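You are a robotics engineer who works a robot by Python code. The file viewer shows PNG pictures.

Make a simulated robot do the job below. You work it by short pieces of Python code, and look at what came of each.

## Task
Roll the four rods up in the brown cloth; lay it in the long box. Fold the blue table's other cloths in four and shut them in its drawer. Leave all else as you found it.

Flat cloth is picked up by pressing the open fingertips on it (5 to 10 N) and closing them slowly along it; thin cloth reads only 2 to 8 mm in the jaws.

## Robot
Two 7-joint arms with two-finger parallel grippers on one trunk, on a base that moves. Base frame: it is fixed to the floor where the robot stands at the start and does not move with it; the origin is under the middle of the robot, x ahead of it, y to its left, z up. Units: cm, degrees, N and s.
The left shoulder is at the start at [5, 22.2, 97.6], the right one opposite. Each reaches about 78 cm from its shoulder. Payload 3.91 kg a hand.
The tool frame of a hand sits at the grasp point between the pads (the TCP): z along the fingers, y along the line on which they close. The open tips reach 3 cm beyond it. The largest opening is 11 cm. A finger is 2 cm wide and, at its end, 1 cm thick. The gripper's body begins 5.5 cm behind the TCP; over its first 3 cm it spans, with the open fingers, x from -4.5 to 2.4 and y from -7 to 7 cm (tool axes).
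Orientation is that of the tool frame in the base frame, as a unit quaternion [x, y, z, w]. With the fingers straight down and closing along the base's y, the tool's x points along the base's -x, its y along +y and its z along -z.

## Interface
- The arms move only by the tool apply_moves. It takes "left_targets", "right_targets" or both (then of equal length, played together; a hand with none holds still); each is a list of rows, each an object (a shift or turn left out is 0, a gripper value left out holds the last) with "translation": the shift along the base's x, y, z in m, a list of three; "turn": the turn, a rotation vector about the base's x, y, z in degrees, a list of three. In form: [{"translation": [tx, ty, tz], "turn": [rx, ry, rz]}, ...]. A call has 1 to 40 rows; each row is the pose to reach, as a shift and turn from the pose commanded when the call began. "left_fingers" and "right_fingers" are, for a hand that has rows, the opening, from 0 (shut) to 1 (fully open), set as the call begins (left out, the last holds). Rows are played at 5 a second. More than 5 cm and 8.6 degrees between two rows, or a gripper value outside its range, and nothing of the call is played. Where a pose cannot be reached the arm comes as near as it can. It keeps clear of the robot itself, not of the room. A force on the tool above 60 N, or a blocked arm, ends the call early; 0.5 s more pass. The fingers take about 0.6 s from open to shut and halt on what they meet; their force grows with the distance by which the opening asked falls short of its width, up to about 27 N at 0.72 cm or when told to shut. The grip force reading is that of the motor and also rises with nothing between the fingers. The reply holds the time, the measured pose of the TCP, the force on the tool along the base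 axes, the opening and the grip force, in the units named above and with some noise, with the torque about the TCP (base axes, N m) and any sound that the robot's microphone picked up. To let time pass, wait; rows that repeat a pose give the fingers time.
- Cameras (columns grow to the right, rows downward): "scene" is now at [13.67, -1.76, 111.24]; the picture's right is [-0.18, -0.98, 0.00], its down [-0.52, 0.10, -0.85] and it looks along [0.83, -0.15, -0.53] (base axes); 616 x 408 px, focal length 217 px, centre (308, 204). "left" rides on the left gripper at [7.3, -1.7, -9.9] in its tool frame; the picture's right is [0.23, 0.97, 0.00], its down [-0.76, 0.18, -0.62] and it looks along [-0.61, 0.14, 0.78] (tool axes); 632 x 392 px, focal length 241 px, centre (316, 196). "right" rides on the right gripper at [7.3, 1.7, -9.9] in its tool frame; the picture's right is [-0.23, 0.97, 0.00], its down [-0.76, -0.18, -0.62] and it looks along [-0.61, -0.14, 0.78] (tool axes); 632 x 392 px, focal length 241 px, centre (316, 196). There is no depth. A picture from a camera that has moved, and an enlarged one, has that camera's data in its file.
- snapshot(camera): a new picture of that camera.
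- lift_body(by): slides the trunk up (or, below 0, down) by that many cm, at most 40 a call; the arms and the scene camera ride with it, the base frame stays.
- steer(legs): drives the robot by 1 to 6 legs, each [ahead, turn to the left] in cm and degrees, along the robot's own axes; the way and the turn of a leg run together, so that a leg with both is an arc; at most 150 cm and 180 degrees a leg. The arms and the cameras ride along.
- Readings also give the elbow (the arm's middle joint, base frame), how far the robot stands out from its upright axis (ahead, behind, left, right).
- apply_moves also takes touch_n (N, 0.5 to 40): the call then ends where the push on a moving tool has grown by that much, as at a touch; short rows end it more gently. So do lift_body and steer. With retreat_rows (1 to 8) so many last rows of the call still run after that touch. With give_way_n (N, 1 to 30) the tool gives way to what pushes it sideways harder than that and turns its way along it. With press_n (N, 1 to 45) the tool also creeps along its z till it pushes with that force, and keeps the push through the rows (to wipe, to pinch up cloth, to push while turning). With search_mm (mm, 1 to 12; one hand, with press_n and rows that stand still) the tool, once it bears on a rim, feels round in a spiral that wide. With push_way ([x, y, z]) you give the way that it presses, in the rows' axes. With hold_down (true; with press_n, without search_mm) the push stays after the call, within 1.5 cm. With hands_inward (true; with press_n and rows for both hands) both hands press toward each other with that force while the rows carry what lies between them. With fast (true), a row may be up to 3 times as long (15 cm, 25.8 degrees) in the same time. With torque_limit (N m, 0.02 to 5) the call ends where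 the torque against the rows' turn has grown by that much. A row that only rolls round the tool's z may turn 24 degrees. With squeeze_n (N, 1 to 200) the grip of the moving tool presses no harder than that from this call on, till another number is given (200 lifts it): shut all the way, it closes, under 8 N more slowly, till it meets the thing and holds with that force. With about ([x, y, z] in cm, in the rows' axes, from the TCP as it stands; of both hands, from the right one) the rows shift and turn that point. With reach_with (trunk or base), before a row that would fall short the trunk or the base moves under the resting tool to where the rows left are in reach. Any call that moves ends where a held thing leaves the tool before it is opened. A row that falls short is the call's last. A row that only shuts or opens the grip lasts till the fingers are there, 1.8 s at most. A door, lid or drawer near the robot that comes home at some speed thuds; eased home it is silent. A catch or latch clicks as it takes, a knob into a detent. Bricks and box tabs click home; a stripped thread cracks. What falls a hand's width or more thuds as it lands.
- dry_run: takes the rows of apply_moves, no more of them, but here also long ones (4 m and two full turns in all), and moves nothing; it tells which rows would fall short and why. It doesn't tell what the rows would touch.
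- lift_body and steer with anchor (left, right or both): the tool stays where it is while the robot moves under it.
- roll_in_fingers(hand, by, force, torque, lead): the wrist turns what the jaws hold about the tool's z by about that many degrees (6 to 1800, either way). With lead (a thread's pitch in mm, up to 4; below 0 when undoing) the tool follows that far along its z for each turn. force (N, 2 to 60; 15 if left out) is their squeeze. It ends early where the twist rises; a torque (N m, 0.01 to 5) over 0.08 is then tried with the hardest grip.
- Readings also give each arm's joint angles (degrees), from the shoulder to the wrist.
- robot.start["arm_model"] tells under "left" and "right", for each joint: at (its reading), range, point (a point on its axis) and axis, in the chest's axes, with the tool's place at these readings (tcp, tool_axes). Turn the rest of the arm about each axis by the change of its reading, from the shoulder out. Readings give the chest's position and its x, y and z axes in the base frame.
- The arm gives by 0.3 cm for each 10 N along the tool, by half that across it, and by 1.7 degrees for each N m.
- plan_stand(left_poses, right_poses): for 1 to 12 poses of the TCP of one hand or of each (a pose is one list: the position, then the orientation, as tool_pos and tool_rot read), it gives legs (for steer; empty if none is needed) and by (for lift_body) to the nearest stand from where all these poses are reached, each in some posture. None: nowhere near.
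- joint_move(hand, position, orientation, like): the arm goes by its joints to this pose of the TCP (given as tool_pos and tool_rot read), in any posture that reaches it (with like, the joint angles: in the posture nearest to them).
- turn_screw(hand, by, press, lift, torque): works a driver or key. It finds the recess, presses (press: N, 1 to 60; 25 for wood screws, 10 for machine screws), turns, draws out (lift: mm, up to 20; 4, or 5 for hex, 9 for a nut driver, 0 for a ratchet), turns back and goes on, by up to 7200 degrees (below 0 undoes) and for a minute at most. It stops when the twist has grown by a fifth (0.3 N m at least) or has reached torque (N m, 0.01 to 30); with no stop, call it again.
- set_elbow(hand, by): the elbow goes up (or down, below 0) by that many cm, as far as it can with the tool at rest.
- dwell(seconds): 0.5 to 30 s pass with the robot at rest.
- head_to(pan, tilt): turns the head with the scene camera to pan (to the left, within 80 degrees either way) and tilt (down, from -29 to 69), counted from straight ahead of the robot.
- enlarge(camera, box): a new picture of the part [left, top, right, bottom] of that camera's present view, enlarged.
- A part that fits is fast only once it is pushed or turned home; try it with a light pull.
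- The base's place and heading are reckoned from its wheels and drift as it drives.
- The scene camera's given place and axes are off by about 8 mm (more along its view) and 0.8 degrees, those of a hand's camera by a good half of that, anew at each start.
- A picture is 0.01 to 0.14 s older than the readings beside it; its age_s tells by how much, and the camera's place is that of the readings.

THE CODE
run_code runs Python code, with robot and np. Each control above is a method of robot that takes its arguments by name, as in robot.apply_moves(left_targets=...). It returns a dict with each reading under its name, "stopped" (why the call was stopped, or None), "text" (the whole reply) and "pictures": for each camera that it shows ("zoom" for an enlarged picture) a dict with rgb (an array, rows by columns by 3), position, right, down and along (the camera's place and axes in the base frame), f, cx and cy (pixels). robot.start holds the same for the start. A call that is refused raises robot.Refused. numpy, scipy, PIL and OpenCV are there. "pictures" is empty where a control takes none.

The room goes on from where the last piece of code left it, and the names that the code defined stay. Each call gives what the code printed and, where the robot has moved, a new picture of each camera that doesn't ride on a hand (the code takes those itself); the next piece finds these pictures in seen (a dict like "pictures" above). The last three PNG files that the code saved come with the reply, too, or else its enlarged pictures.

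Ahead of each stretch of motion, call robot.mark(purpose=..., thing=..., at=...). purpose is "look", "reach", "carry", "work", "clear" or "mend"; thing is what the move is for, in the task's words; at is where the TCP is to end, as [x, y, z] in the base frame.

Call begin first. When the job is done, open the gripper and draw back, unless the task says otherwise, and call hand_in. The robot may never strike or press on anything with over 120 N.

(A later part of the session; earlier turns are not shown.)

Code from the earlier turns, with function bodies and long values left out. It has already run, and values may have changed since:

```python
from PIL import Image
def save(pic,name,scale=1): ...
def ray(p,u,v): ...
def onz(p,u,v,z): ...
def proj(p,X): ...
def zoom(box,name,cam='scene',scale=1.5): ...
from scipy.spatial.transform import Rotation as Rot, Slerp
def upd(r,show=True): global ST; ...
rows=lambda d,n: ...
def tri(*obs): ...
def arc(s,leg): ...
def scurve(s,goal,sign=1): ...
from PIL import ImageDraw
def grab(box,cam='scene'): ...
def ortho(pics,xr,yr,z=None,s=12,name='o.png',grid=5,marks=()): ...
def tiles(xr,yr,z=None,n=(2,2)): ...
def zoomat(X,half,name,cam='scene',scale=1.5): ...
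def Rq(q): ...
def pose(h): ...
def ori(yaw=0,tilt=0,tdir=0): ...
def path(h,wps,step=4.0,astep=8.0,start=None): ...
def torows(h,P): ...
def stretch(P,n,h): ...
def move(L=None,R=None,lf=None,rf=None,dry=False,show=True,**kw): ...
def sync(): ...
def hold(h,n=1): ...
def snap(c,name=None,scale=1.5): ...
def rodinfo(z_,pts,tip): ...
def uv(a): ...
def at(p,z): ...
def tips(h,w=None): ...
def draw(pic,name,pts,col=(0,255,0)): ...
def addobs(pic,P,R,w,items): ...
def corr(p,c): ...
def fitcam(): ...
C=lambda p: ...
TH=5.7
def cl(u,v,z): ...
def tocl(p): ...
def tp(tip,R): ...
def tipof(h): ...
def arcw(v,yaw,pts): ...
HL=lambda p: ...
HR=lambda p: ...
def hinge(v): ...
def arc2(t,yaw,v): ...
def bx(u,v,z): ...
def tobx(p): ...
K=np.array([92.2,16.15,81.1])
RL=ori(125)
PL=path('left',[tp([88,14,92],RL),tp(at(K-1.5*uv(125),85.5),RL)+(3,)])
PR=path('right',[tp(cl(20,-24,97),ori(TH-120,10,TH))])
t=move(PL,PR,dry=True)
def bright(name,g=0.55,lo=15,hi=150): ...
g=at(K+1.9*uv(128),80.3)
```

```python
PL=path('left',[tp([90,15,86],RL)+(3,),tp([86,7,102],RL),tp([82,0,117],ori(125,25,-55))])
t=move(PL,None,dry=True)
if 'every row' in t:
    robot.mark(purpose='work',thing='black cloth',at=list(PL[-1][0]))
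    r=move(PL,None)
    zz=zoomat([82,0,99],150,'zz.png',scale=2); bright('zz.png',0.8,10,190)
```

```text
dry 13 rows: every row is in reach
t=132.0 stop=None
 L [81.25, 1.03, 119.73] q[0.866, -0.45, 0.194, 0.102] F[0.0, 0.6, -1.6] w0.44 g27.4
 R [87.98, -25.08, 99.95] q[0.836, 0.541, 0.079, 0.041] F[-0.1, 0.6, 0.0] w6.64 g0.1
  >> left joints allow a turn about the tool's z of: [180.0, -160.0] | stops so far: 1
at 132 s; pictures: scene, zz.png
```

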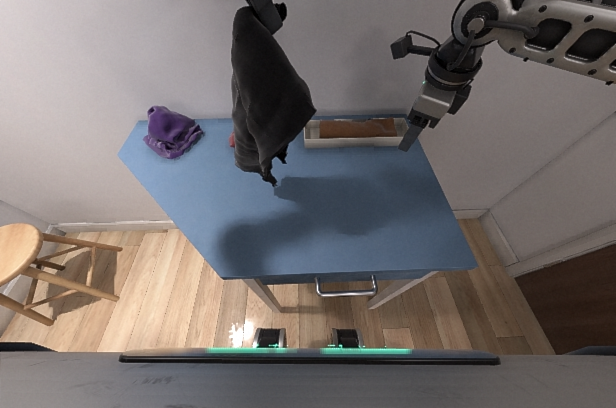

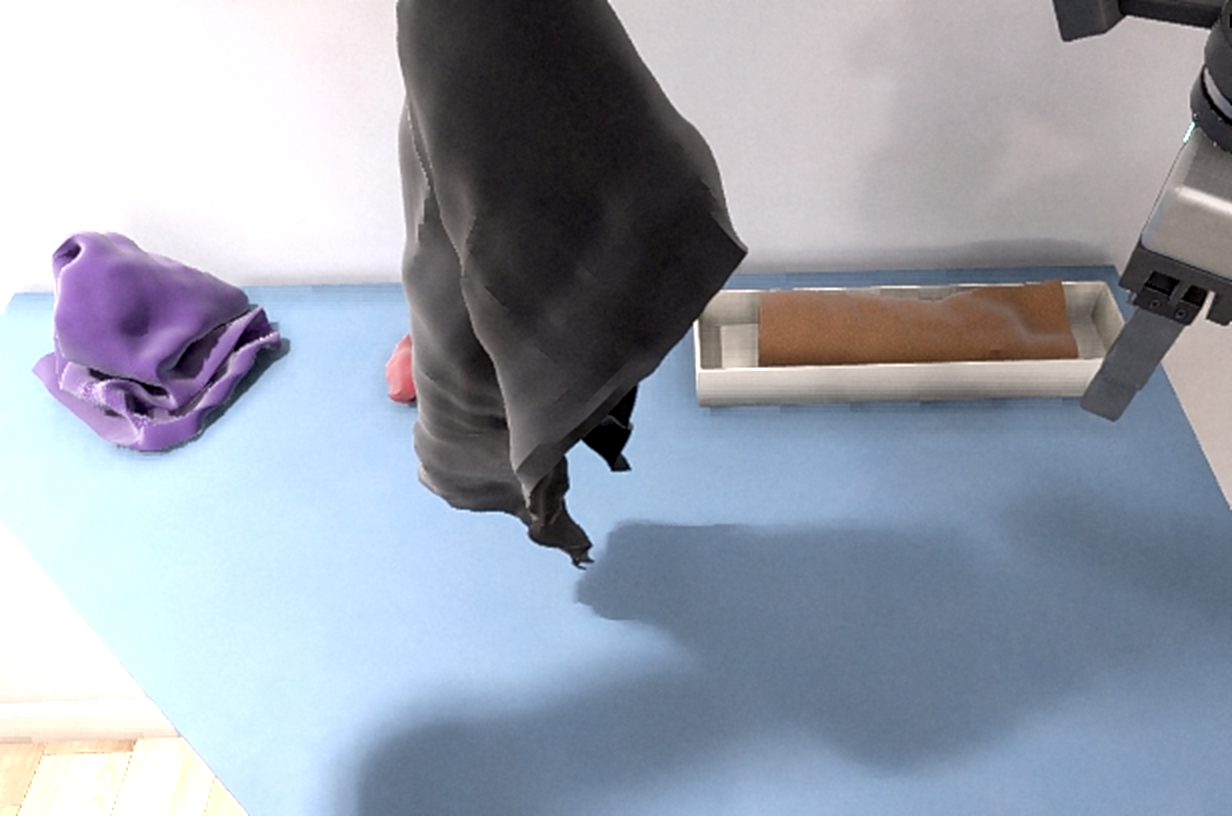

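```python
def aim(head,tilt,roll=0):
    """fingers toward heading `head`, `tilt` degrees from straight down, camera up; roll about the fingers"""
    return ori(head+180,tilt,head)*Rot.from_euler('z',roll,degrees=True)
o,d=ray(C(zz),746,252)
for x in (76,79,82,85): P=o+d*(x-o[0])/d[0]; print(P.round(1),np.linalg.norm(P-tipof('left')).round(1))
PR=path('right',[tp([79,-21,106],aim(85,80))])
t=move(None,PR,dry=True)
if 'every row' in t:
    robot.mark(purpose='reach',thing='black cloth',at=[80,-8,106])
    r=move(None,PR)
    hr=snap('right','hr.png'); bright('hr.png',0.8,10,190)
    zz=zoomat([82,0,102],130,'zz.png',scale=2); bright('zz.png',0.8,10,190)
```

```text
[ 76.   -5.8 110.1] 10.8
[ 79.   -5.7 108.1] 11.0
[ 82.   -5.7 106.1] 12.2
[ 85.   -5.6 104.2] 14.3
dry 10 rows: every row is in reach
t=138.5 stop=None
 L [81.24, 1.03, 119.69] q[0.865, -0.451, 0.193, 0.102] F[0.6, 0.1, -0.8] w0.44 g27.2
 R [78.78, -23.99, 106.55] q[0.565, 0.518, 0.476, -0.432] F[-0.8, 0.7, 0.3] w6.64 g0.0
  >> right joints allow a turn about the tool's z of: [270.0, -80.0] | stops so far: 1
at 139 s; pictures: scene, hr.png, zz.png
```

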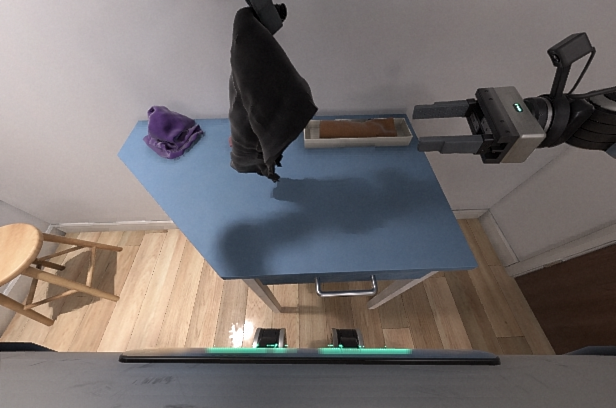

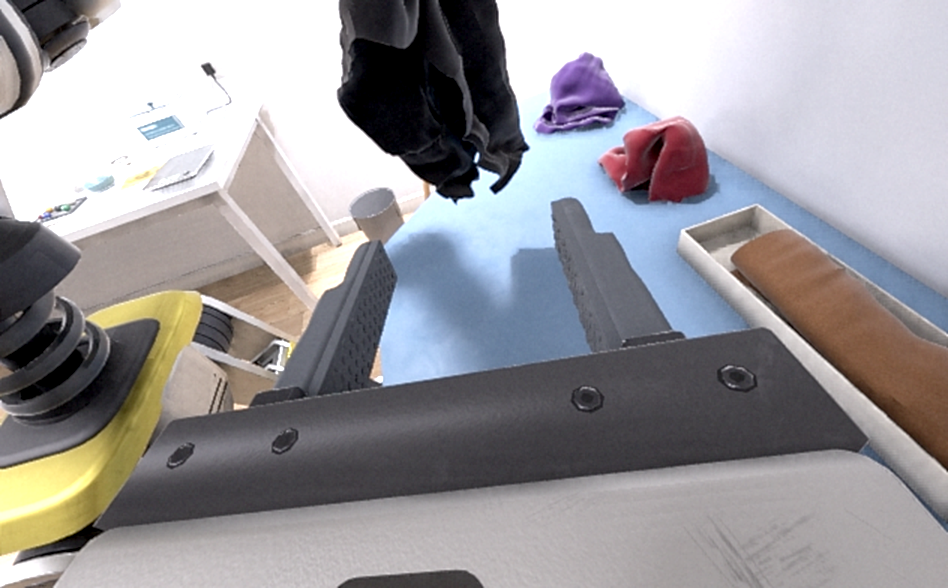

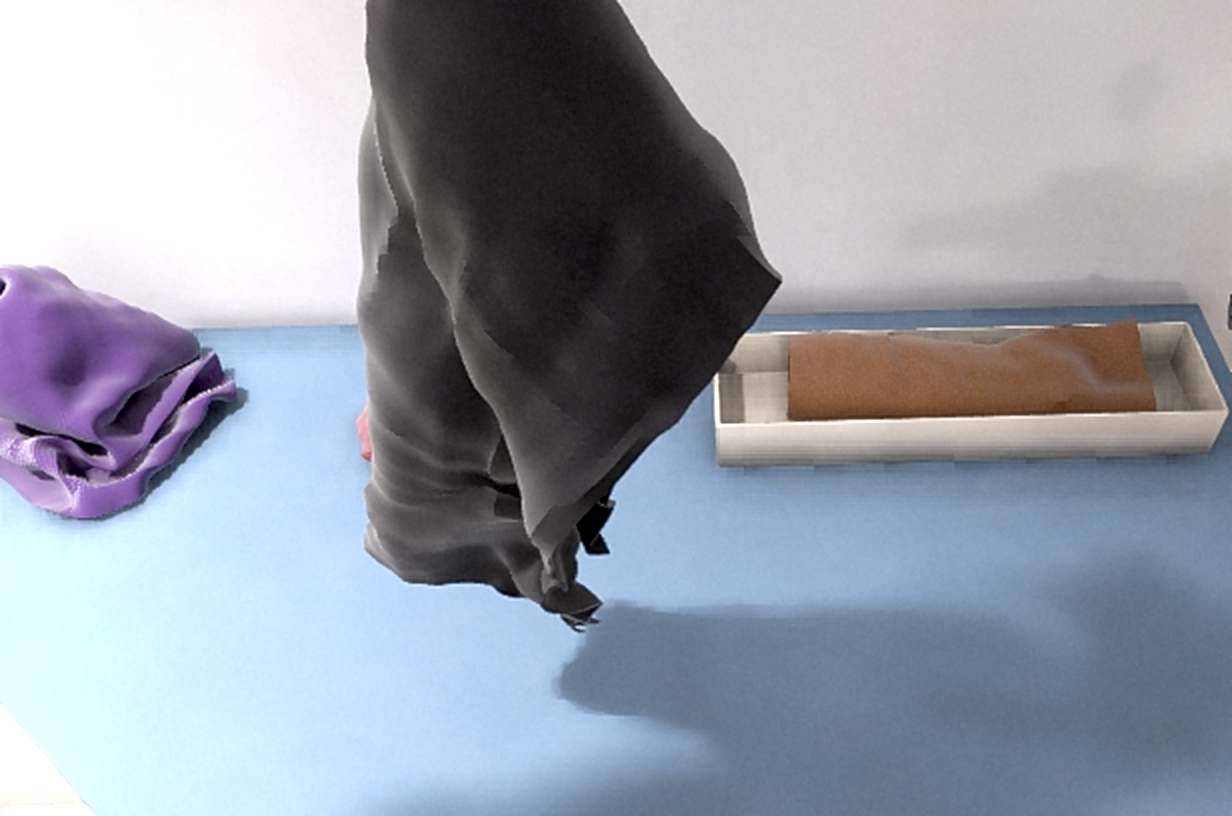

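```python
def epi(src,q,dst,name,ts,col=(0,255,0)):
    o,d=ray(src,*q); I=Image.open(name).convert('RGB');D=ImageDraw.Draw(I)
    for t in ts:
        u,v=proj(dst,o+d*t); D.ellipse([u-2,v-2,u+2,v+2],fill=col); D.text((u+3,v+3),f'{t:g}',fill=col)
    I.save(name)
k2=zoom([190,0,410,140],'k2.png','right',scale=1.9); bright('k2.png',0.6,5,130)
zz=zoomat([82,0,102],130,'zz.png',scale=2); bright('zz.png',0.65,10,160)
epi(C(zz),(781,278),HR(k2),'k2.png',range(28,44,2))
k3=zoom([200,100,440,250],'k3.png','left'); bright('k3.png',0.7,10,170)
```

```text
at 139 s; pictures: zz.png, k2.png, k3.png
```

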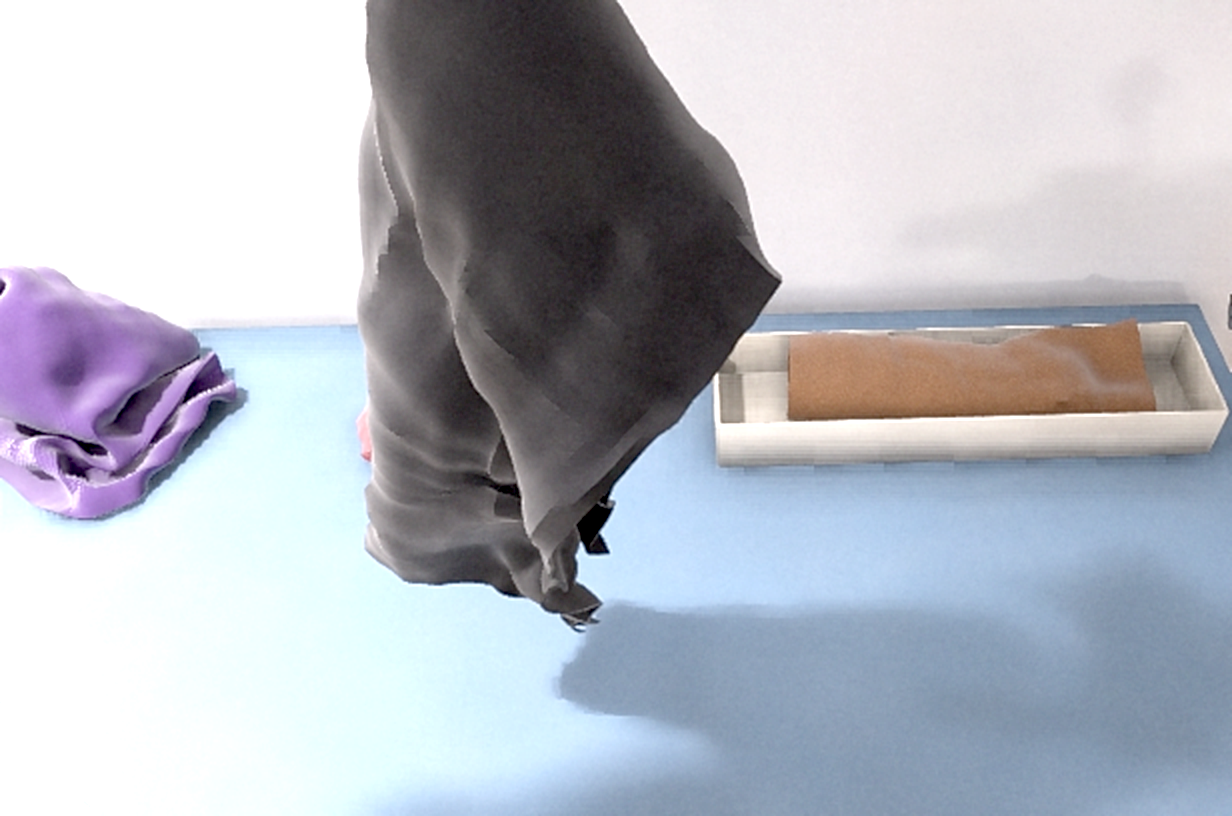

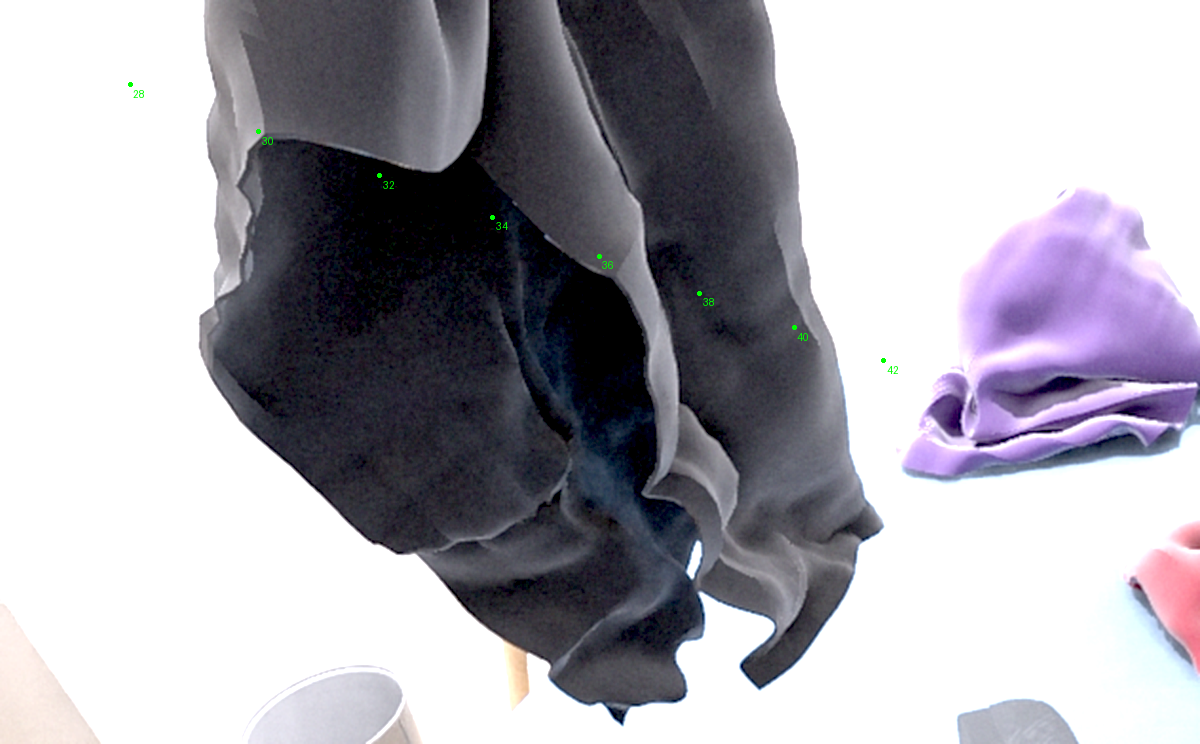

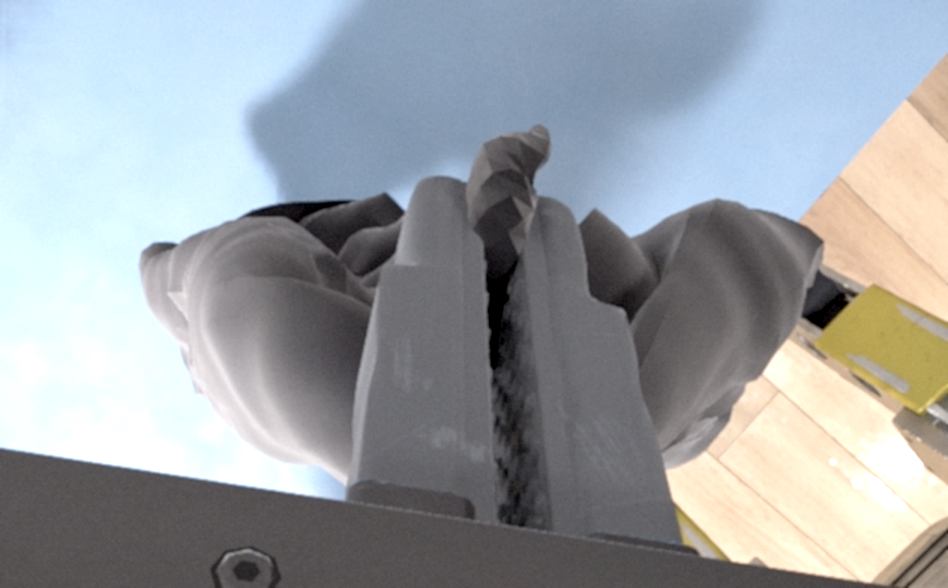

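```python
for n,a,b in [('c1',(607,553),(760,688)),('c2',(585,628),(622,722)),('c3',(555,592),(400,550)),('c2b',(601,606),(552,678)),('fold',(781,278),(260,133)),('c1b',(585,552),(742,665))]:
    X,e=tri((C(zz),*a),(HR(k2),*b)); print(n,X,e,'dist',np.linalg.norm(X-tipof('left')).round(1))
k4=zoomat([82,0,90],36,'k4.png'); bright('k4.png',0.6,5,140)
k5=zoom([255,70,365,140],'k5.png','right'); bright('k5.png',0.6,5,130)
```

```text
c1 [81.73  1.48 93.02] 0.15 dist 24.0
c2 [77.38  1.83 92.93] 0.12 dist 24.5
c3 [ 73.03   1.32 100.24] 0.1 dist 19.0
c2b [75.99  0.55 95.92] 0.02 dist 21.9
fold [ 75.02  -6.05 111.04] 0.01 dist 10.9
c1b [81.39  2.39 93.39] 0.15 dist 23.7
at 139 s; pictures: k4.png, k5.png
```

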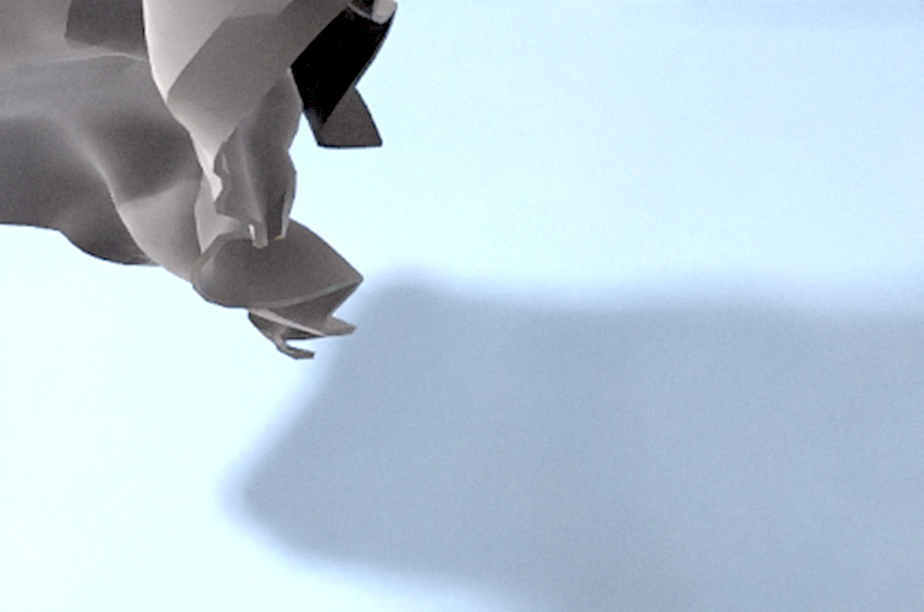

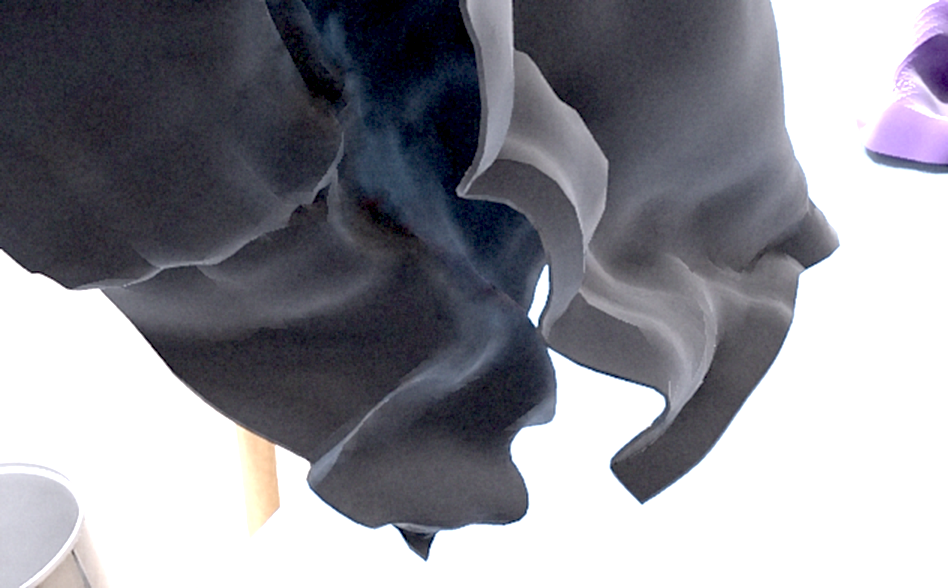

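```python
def ony(p,u,v,y):
    o,d=ray(p,u,v); return o+d*(y-o[1])/d[1]
for q in [(642,502),(611,465),(668,410),(750,405),(795,320),(545,343),(555,410),(527,510),(460,193)]: print(q,ony(HR(k5),*q,2.0).round(1),ony(HR(k5),*q,3.5).round(1))
RR=aim(88,80)
G=np.array([82.7,3.4,94.3])
PR=path('right',[tp(G+[0,-8,0.3],RR)+(3,)])
t=move(None,PR+path('right',[tp(G,RR)],start=PR[-1]),dry=True)
if 'every row' in t:
    robot.mark(purpose='reach',thing='black cloth',at=list(tp(G,RR)[0]))
    r=move(None,PR,rf=0.33)
    hr=snap('right','hr.png'); bright('hr.png',0.65,5,160)
    k4=zoomat([82,0,93],50,'k4.png'); bright('k4.png',0.6,5,140)
```

```text
(642, 502) [81.8  2.  92.7] [81.9  3.5 91.8]
(611, 465) [81.4  2.  93.7] [81.5  3.5 92.8]
(668, 410) [82.7  2.  94.6] [82.8  3.5 93.6]
(750, 405) [84.2  2.  94.2] [84.4  3.5 93.3]
(795, 320) [85.3  2.  95.7] [85.5  3.5 94.8]
(545, 343) [80.7  2.  96.5] [80.7  3.5 95.7]
(555, 410) [80.6  2.  95.2] [80.6  3.5 94.3]
(527, 510) [79.6  2.  93.2] [79.6  3.5 92.3]
(460, 193) [79.8  2.  99.7] [79.8  3.5 99. ]
dry 10 rows: every row is in reach
t=140.5 stop=None
 L [81.25, 1.01, 119.69] q[0.865, -0.451, 0.193, 0.102] F[0.5, 0.6, -0.5] w0.44 g27.2
 R [82.62, -7.56, 95.08] q[0.552, 0.532, 0.463, -0.445] F[0.4, 0.2, 0.7] w3.6 g0.1
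  >> right joints allow a turn about the tool's z of: [330.0, -100.0] | stops so far: 1
at 141 s; pictures: scene, hr.png, k4.png
```

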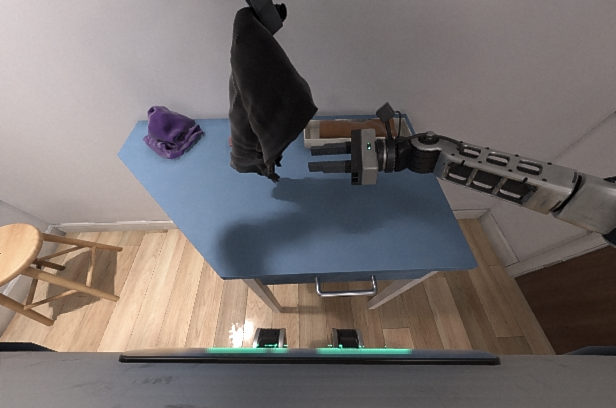

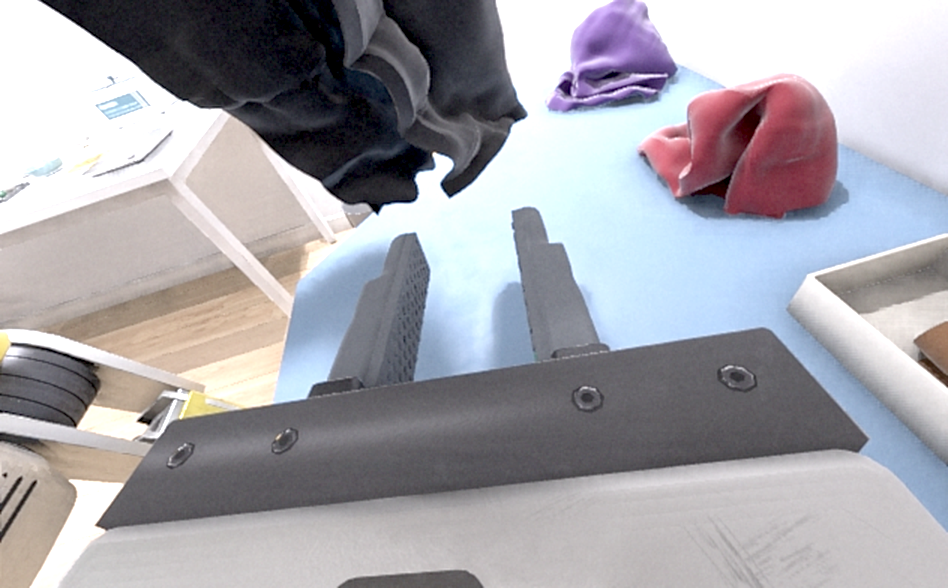

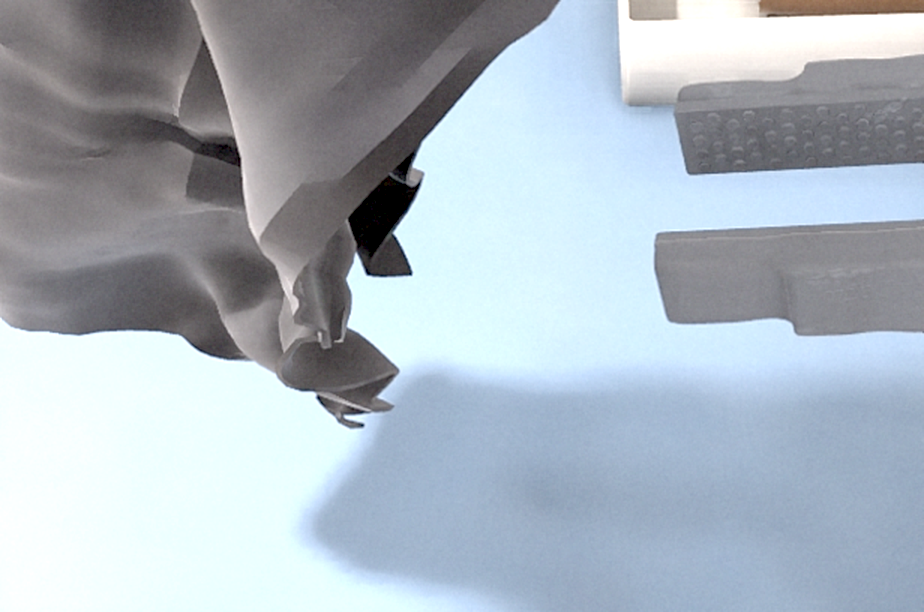

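```python
for a,b in [((642,502),(449,197)),((611,465),(441,185)),((668,410),(454,160)),((795,320),(505,133)),((838,245),(526,116)),((460,193),(343,66)),((545,343),(404,139))]: print(tri((HR(k5),*a),(HR(hr),*b)))
G=np.array([82.5,3.8,94.0])
r=move(None,path('right',[tp(G,RR)],2))
hr=snap('right','hr.png'); bright('hr.png',0.65,5,160)
k4=zoomat([82,0,93],50,'k4.png'); bright('k4.png',0.6,5,140)
```

```text
(array([81.76,  0.75, 93.51]), 0.04)
(array([81.38,  2.01, 93.62]), 0.08)
(array([82.56,  0.51, 95.49]), 0.03)
(array([85.4 ,  3.03, 95.04]), 0.05)
(array([87.48,  9.34, 92.87]), 0.12)
(array([ 79.76,  -0.62, 100.77]), 0.11)
(array([80.6 ,  0.88, 97.05]), 0.11)
t=142.0 stop=None
 L [81.25, 1.03, 119.7] q[0.865, -0.451, 0.193, 0.102] F[0.2, 1.2, 0.3] w0.44 g27.0
 R [82.4, 0.89, 94.53] q[0.553, 0.531, 0.463, -0.445] F[0.9, -0.4, -1.1] w3.6 g0.1
  >> right joints allow a turn about the tool's z of: [340.0, -100.0] | stops so far: 1
at 142 s; pictures: scene, hr.png, k4.png
```

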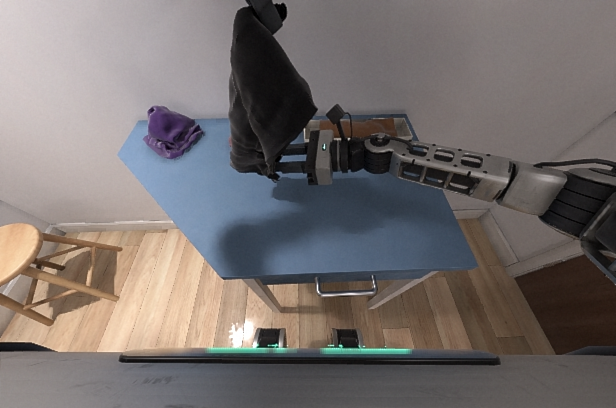

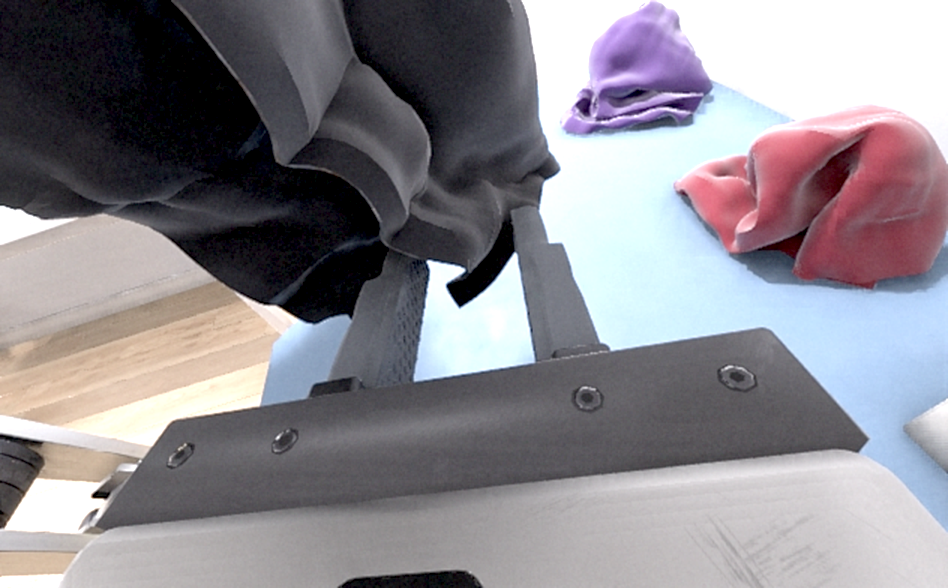

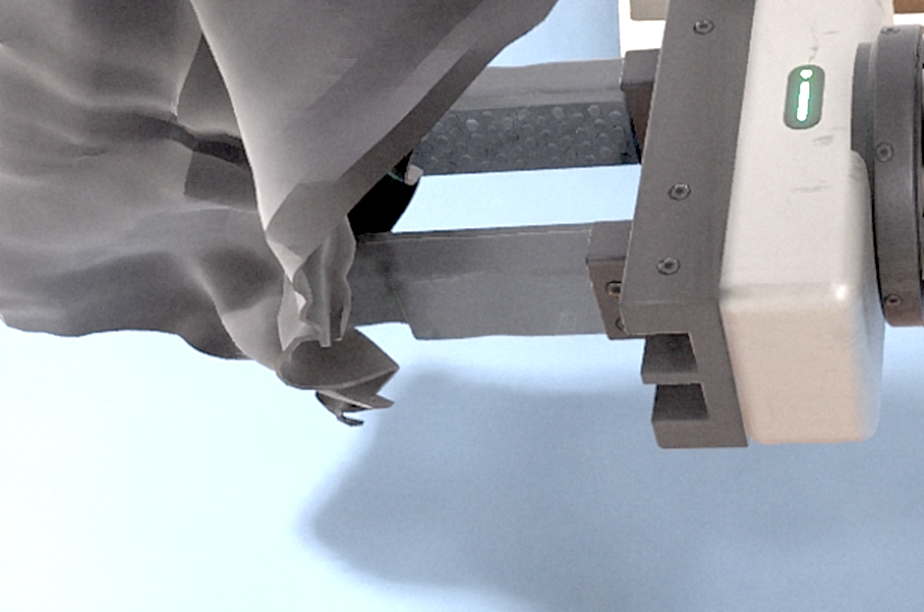

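```python
r=move(None,hold('right',3),rf=0)
if r['right_width']>0.1:
    robot.mark(purpose='work',thing='black cloth',at=[78,-8,126])
    PR=path('right',[tp([82,-7,101],aim(88,65)),tp([81,-9,113],aim(85,50))],3)
    PL=path('left',[tp([82,9,114],ori(125,30,-70)),tp([82,12,106],ori(140,35,-80))],3)
    t=move(PL,PR,dry=True)
    if 'every row' in t:
        r=move(PL,PR)
        zz=zoomat([82,0,102],150,'zz.png',scale=2); bright('zz.png',0.65,10,160)
        hr=snap('right','hr.png'); bright('hr.png',0.65,5,160)
```

```text
t=142.9 stop=None
 L [81.25, 1.03, 119.69] q[0.865, -0.451, 0.193, 0.102] F[0.3, 1.2, 0.2] w0.44 g26.8
 R [82.42, 0.82, 94.51] q[0.553, 0.531, 0.464, -0.444] F[0.9, -0.2, -0.2] w0.2 g27.2
  >> right joints allow a turn about the tool's z of: [340.0, -100.0] | stops so far: 1
dry 10 rows: every row is in reach
t=145.4 stop=None
 L [81.69, 13.62, 108.46] q[0.896, -0.323, 0.152, 0.264] F[-0.6, -2.0, 2.4] w0.44 g26.8
 R [80.8, -11.24, 114.93] q[0.67, 0.612, 0.311, -0.284] F[0.5, 2.3, -0.4] w0.2 g27.7
  >> left joints allow a turn about the tool's z of: [170.0, -180.0] | right joints allow a turn about the tool's z of: [240.0, -150.0] | stops so far: 1
at 146 s; pictures: scene, zz.png, hr.png
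```

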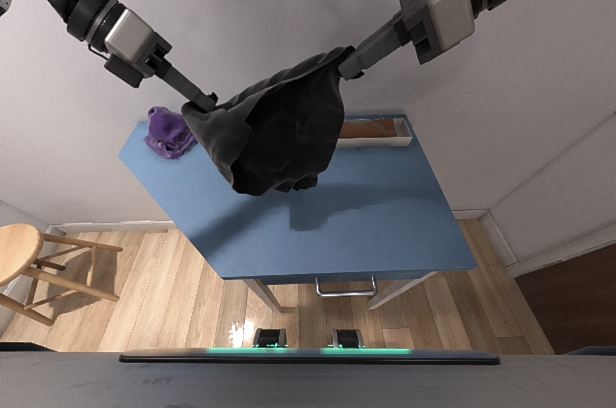

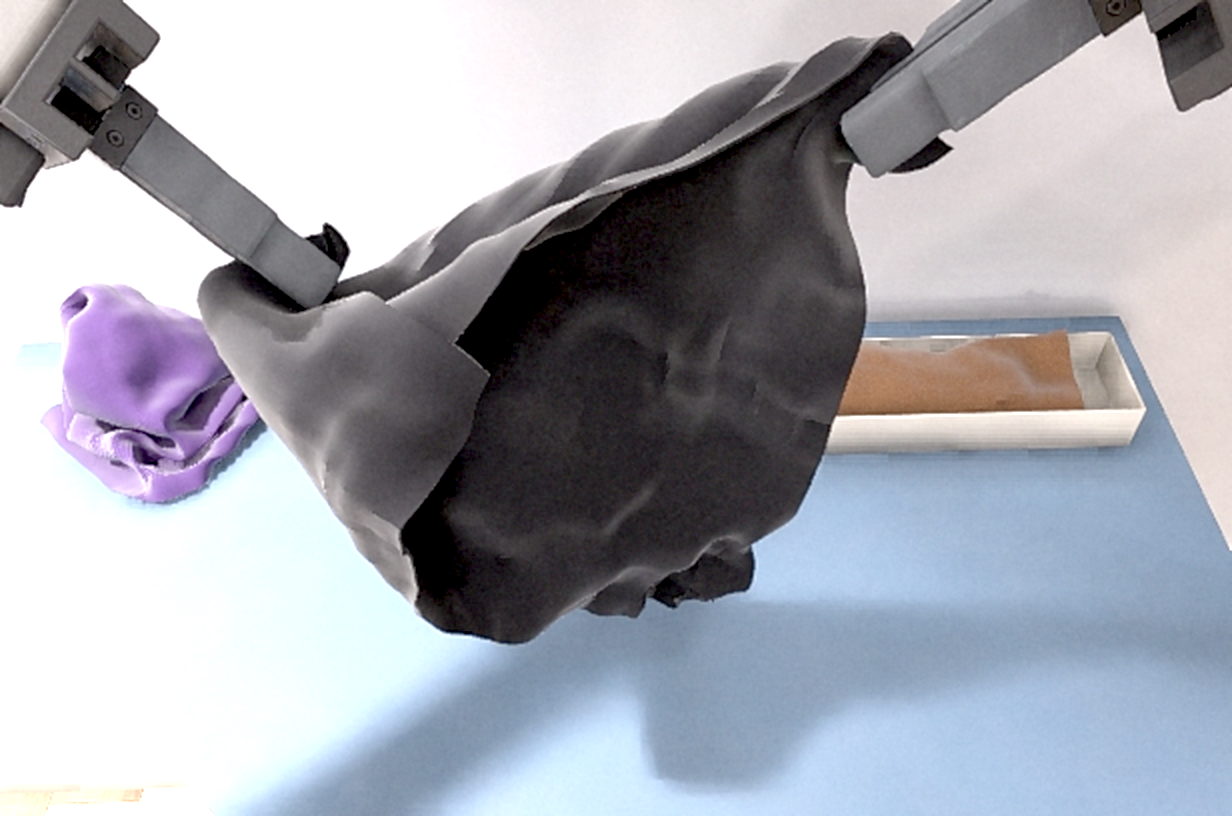

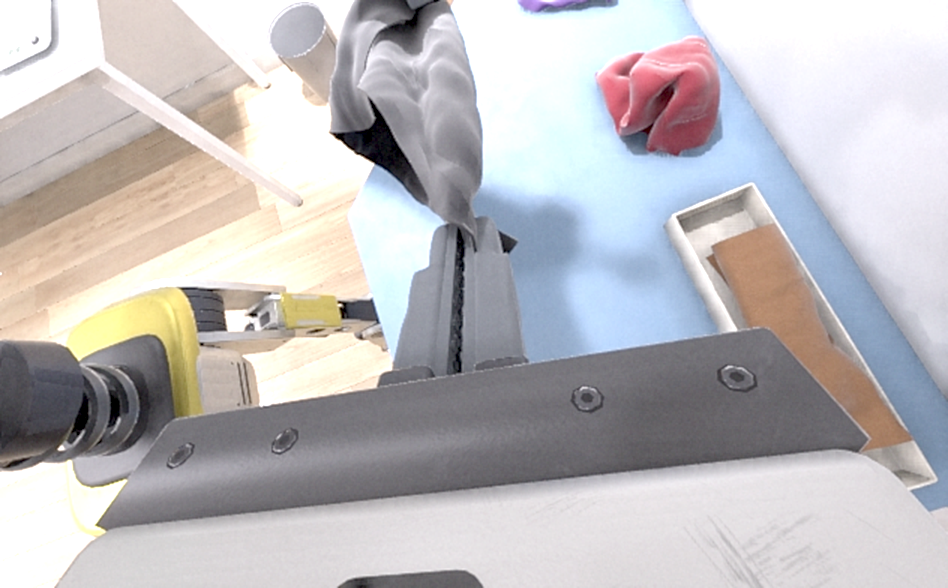

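```python
r=move(hold('left',2),None,lf=0.4,show=False)
PR=path('right',[tp([80,-6,123],aim(80,45))],2)
PL=path('left',[tp([81,17,108],ori(125,45,-80)),tp([79,17,100],aim(-85,80))],3)
t=move(PL,PR,dry=True)
if 'every row' in t:
    robot.mark(purpose='reach',thing='black cloth',at=[80,3,98])
    r=move(PL,PR)
    zz=zoomat([80,-4,98],130,'zz.png',scale=2); bright('zz.png',0.65,10,160)
    hl=snap('left','hl.png'); bright('hl.png',0.65,5,160)
```

```text
dry 9 rows: every row is in reach
t=150.4 stop=None
 L [78.8, 19.94, 100.49] q[0.562, -0.519, 0.475, 0.435] F[-0.4, 0.2, 1.6] w4.44 g0.1
 R [79.7, -8.13, 125.13] q[0.707, 0.593, 0.296, -0.245] F[1.0, 0.8, 0.5] w0.2 g26.3
  >> left joints allow a turn about the tool's z of: [100.0, -300.0] | right joints allow a turn about the tool's z of: [230.0, -170.0] | stops so far: 1
at 151 s; pictures: scene, zz.png, hl.png
```

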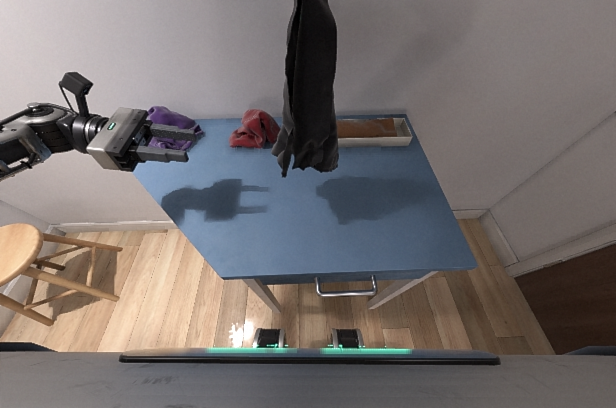

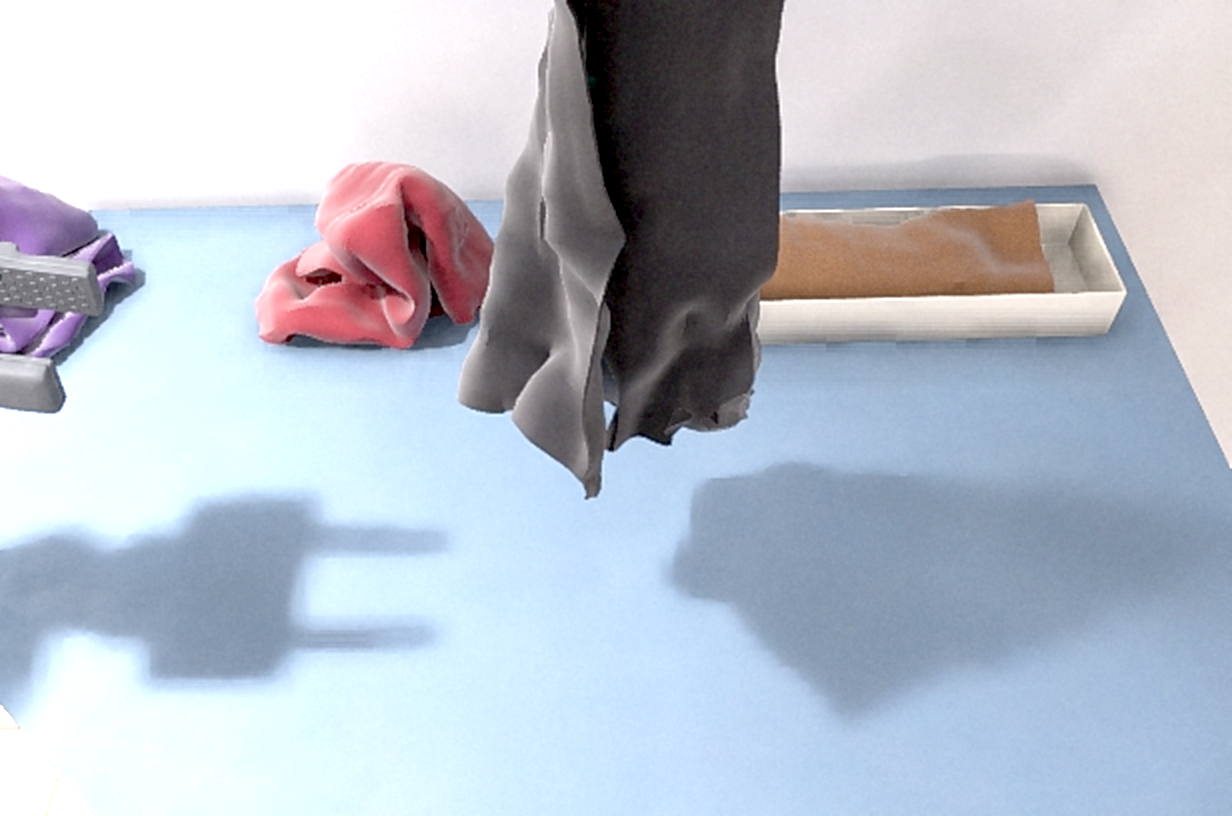

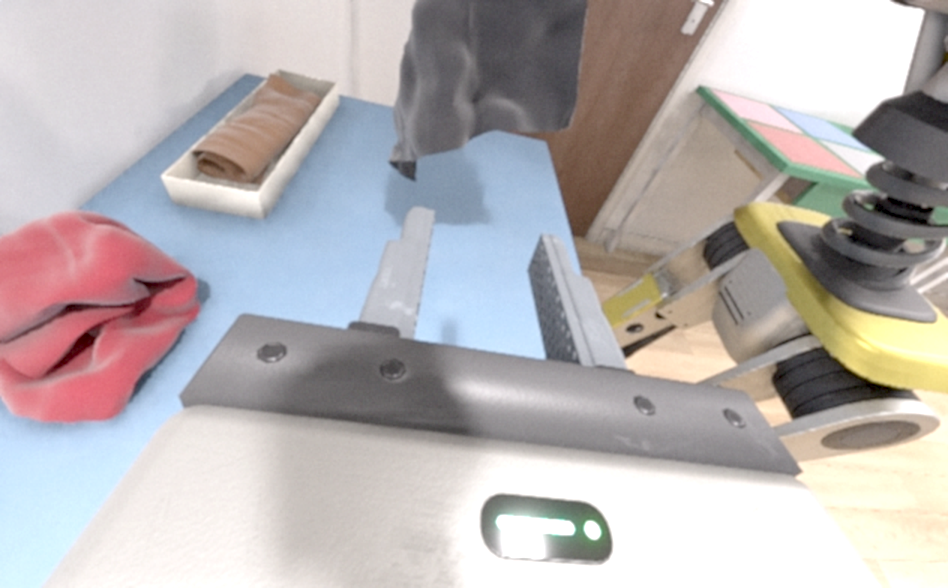

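```python
T_=tipof('right')
for n,a,b in [('side',(592,497),(570,127)),('low',(612,450),(414,180)),('low2',(670,444),(414,180)),('f',(462,400),(410,155)),('f2',(512,410),(470,140))]:
    X,e=tri((C(zz),*a),(HL(hl),*b)); print(n,X,e,'dist',np.linalg.norm(X-T_).round(1))
k5=zoom([240,0,420,130],'k5.png','left'); bright('k5.png',0.8,5,150)
k4=zoomat([76,-4,96],50,'k4.png'); bright('k4.png',0.6,5,140)
k6=zoom([100,70,210,140],'k6.png','left')
```

```text
side [73.84 -3.25 97.8 ] 0.33 dist 26.1
low [85.87 -3.16 88.36] 0.52 dist 35.3
low2 [86.82 -5.91 87.09] 0.12 dist 36.6
f [84.5   3.39 93.96] 1.37 dist 30.9
f2 [81.08  0.64 95.7 ] 0.45 dist 28.1
at 155 s; pictures: k5.png, k4.png, k6.png
```

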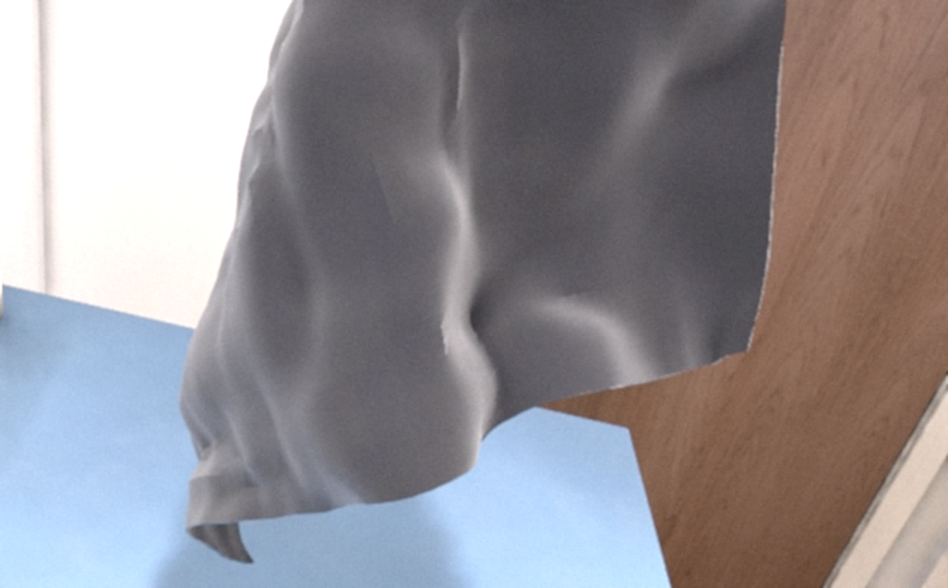

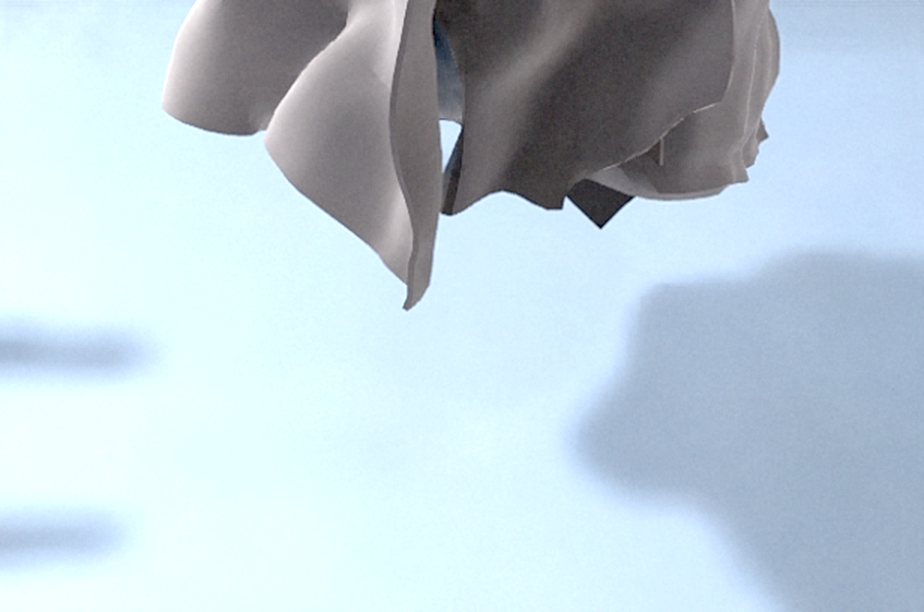

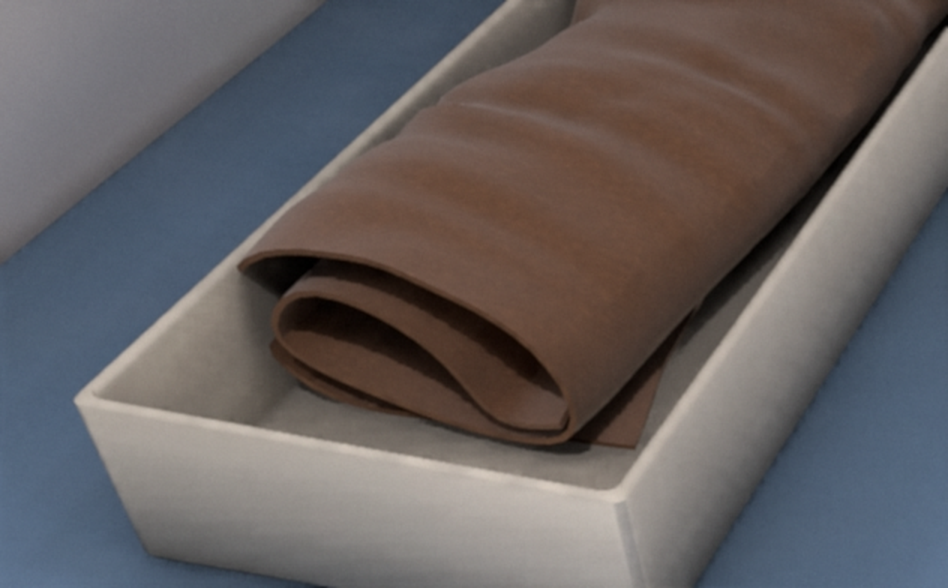

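```python
PR=path('right',[tp([82,-6,123],aim(5,40))],2,5)
PL=path('left',[tp([79,12,100],aim(-70,85))],3)
t=move(PL,PR,dry=True)
if 'every row' in t:
    r=move(PL,PR)
    r=upd(robot.dwell(seconds=1.0),False)
    zz=zoomat([83,-2,97],80,'zz.png'); bright('zz.png',0.65,10,160)
    hl=snap('left','hl.png'); bright('hl.png',0.8,5,160)
```

```text
dry 16 rows: every row is in reach
t=158.7 stop=None
 L [77.99, 14.78, 100.26] q[0.602, -0.423, 0.555, 0.389] F[-0.2, 0.7, 1.8] w4.44 g0.1
 R [80.08, -6.18, 125.3] q[0.938, 0.039, 0.344, -0.013] F[0.0, 2.5, 0.5] w0.2 g26.7
  >> left joints allow a turn about the tool's z of: [100.0, -300.0] | right joints allow a turn about the tool's z of: [10.0, -250.0] | stops so far: 1
at 160 s; pictures: scene, zz.png, hl.png
```

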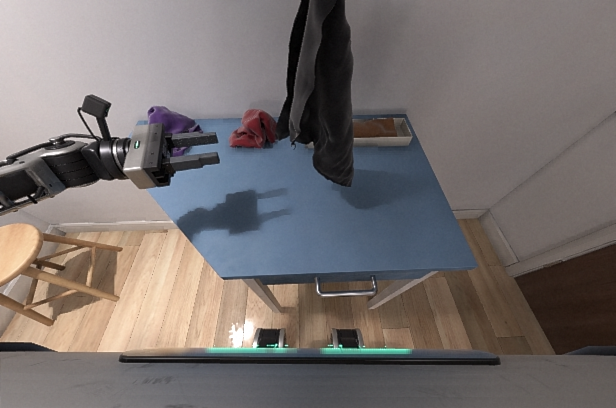

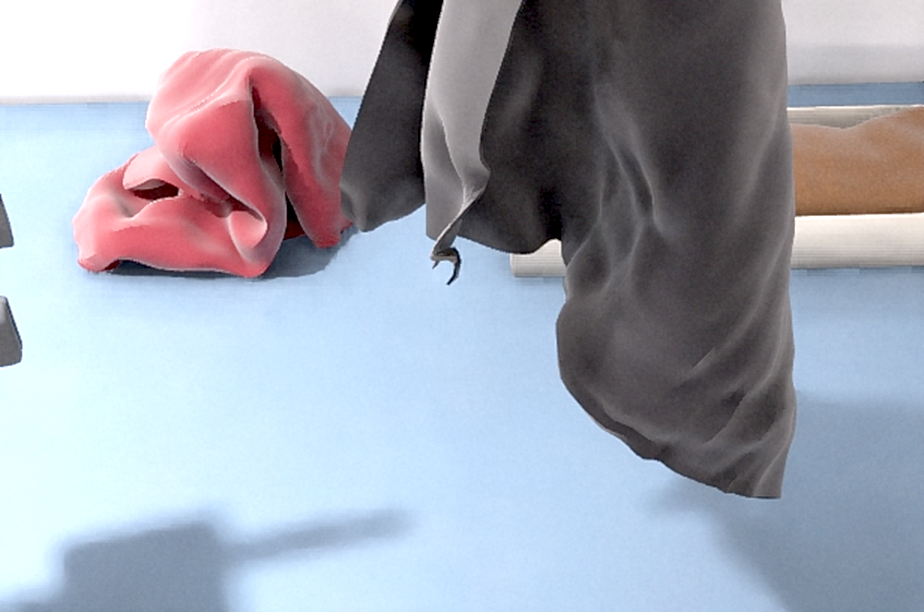

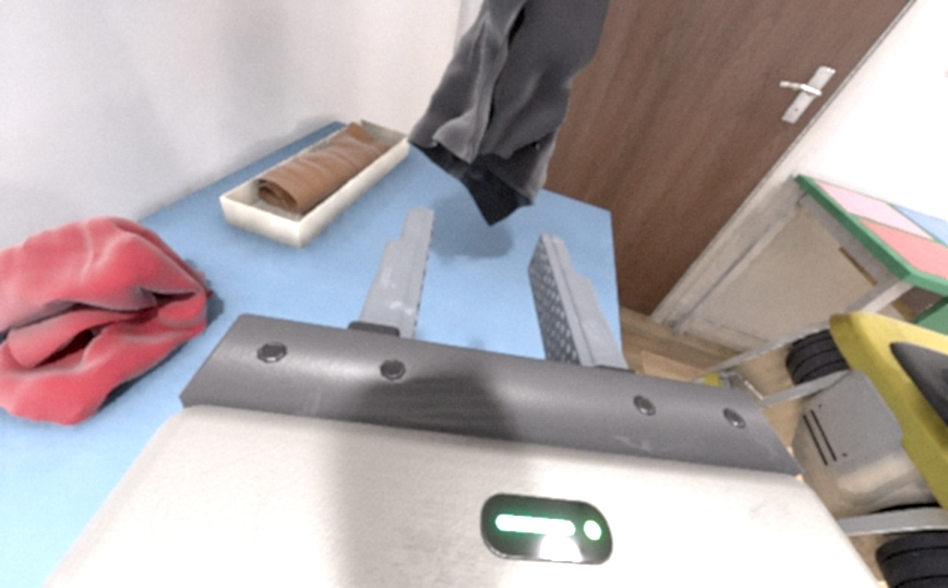

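```python
zz=zoomat([83,-2,97],60,'zz.png'); bright('zz.png',0.65,10,160)
k5=zoom([240,30,420,160],'k5.png','left'); bright('k5.png',0.8,5,150)
```

```text
at 160 s; pictures: zz.png, k5.png
```

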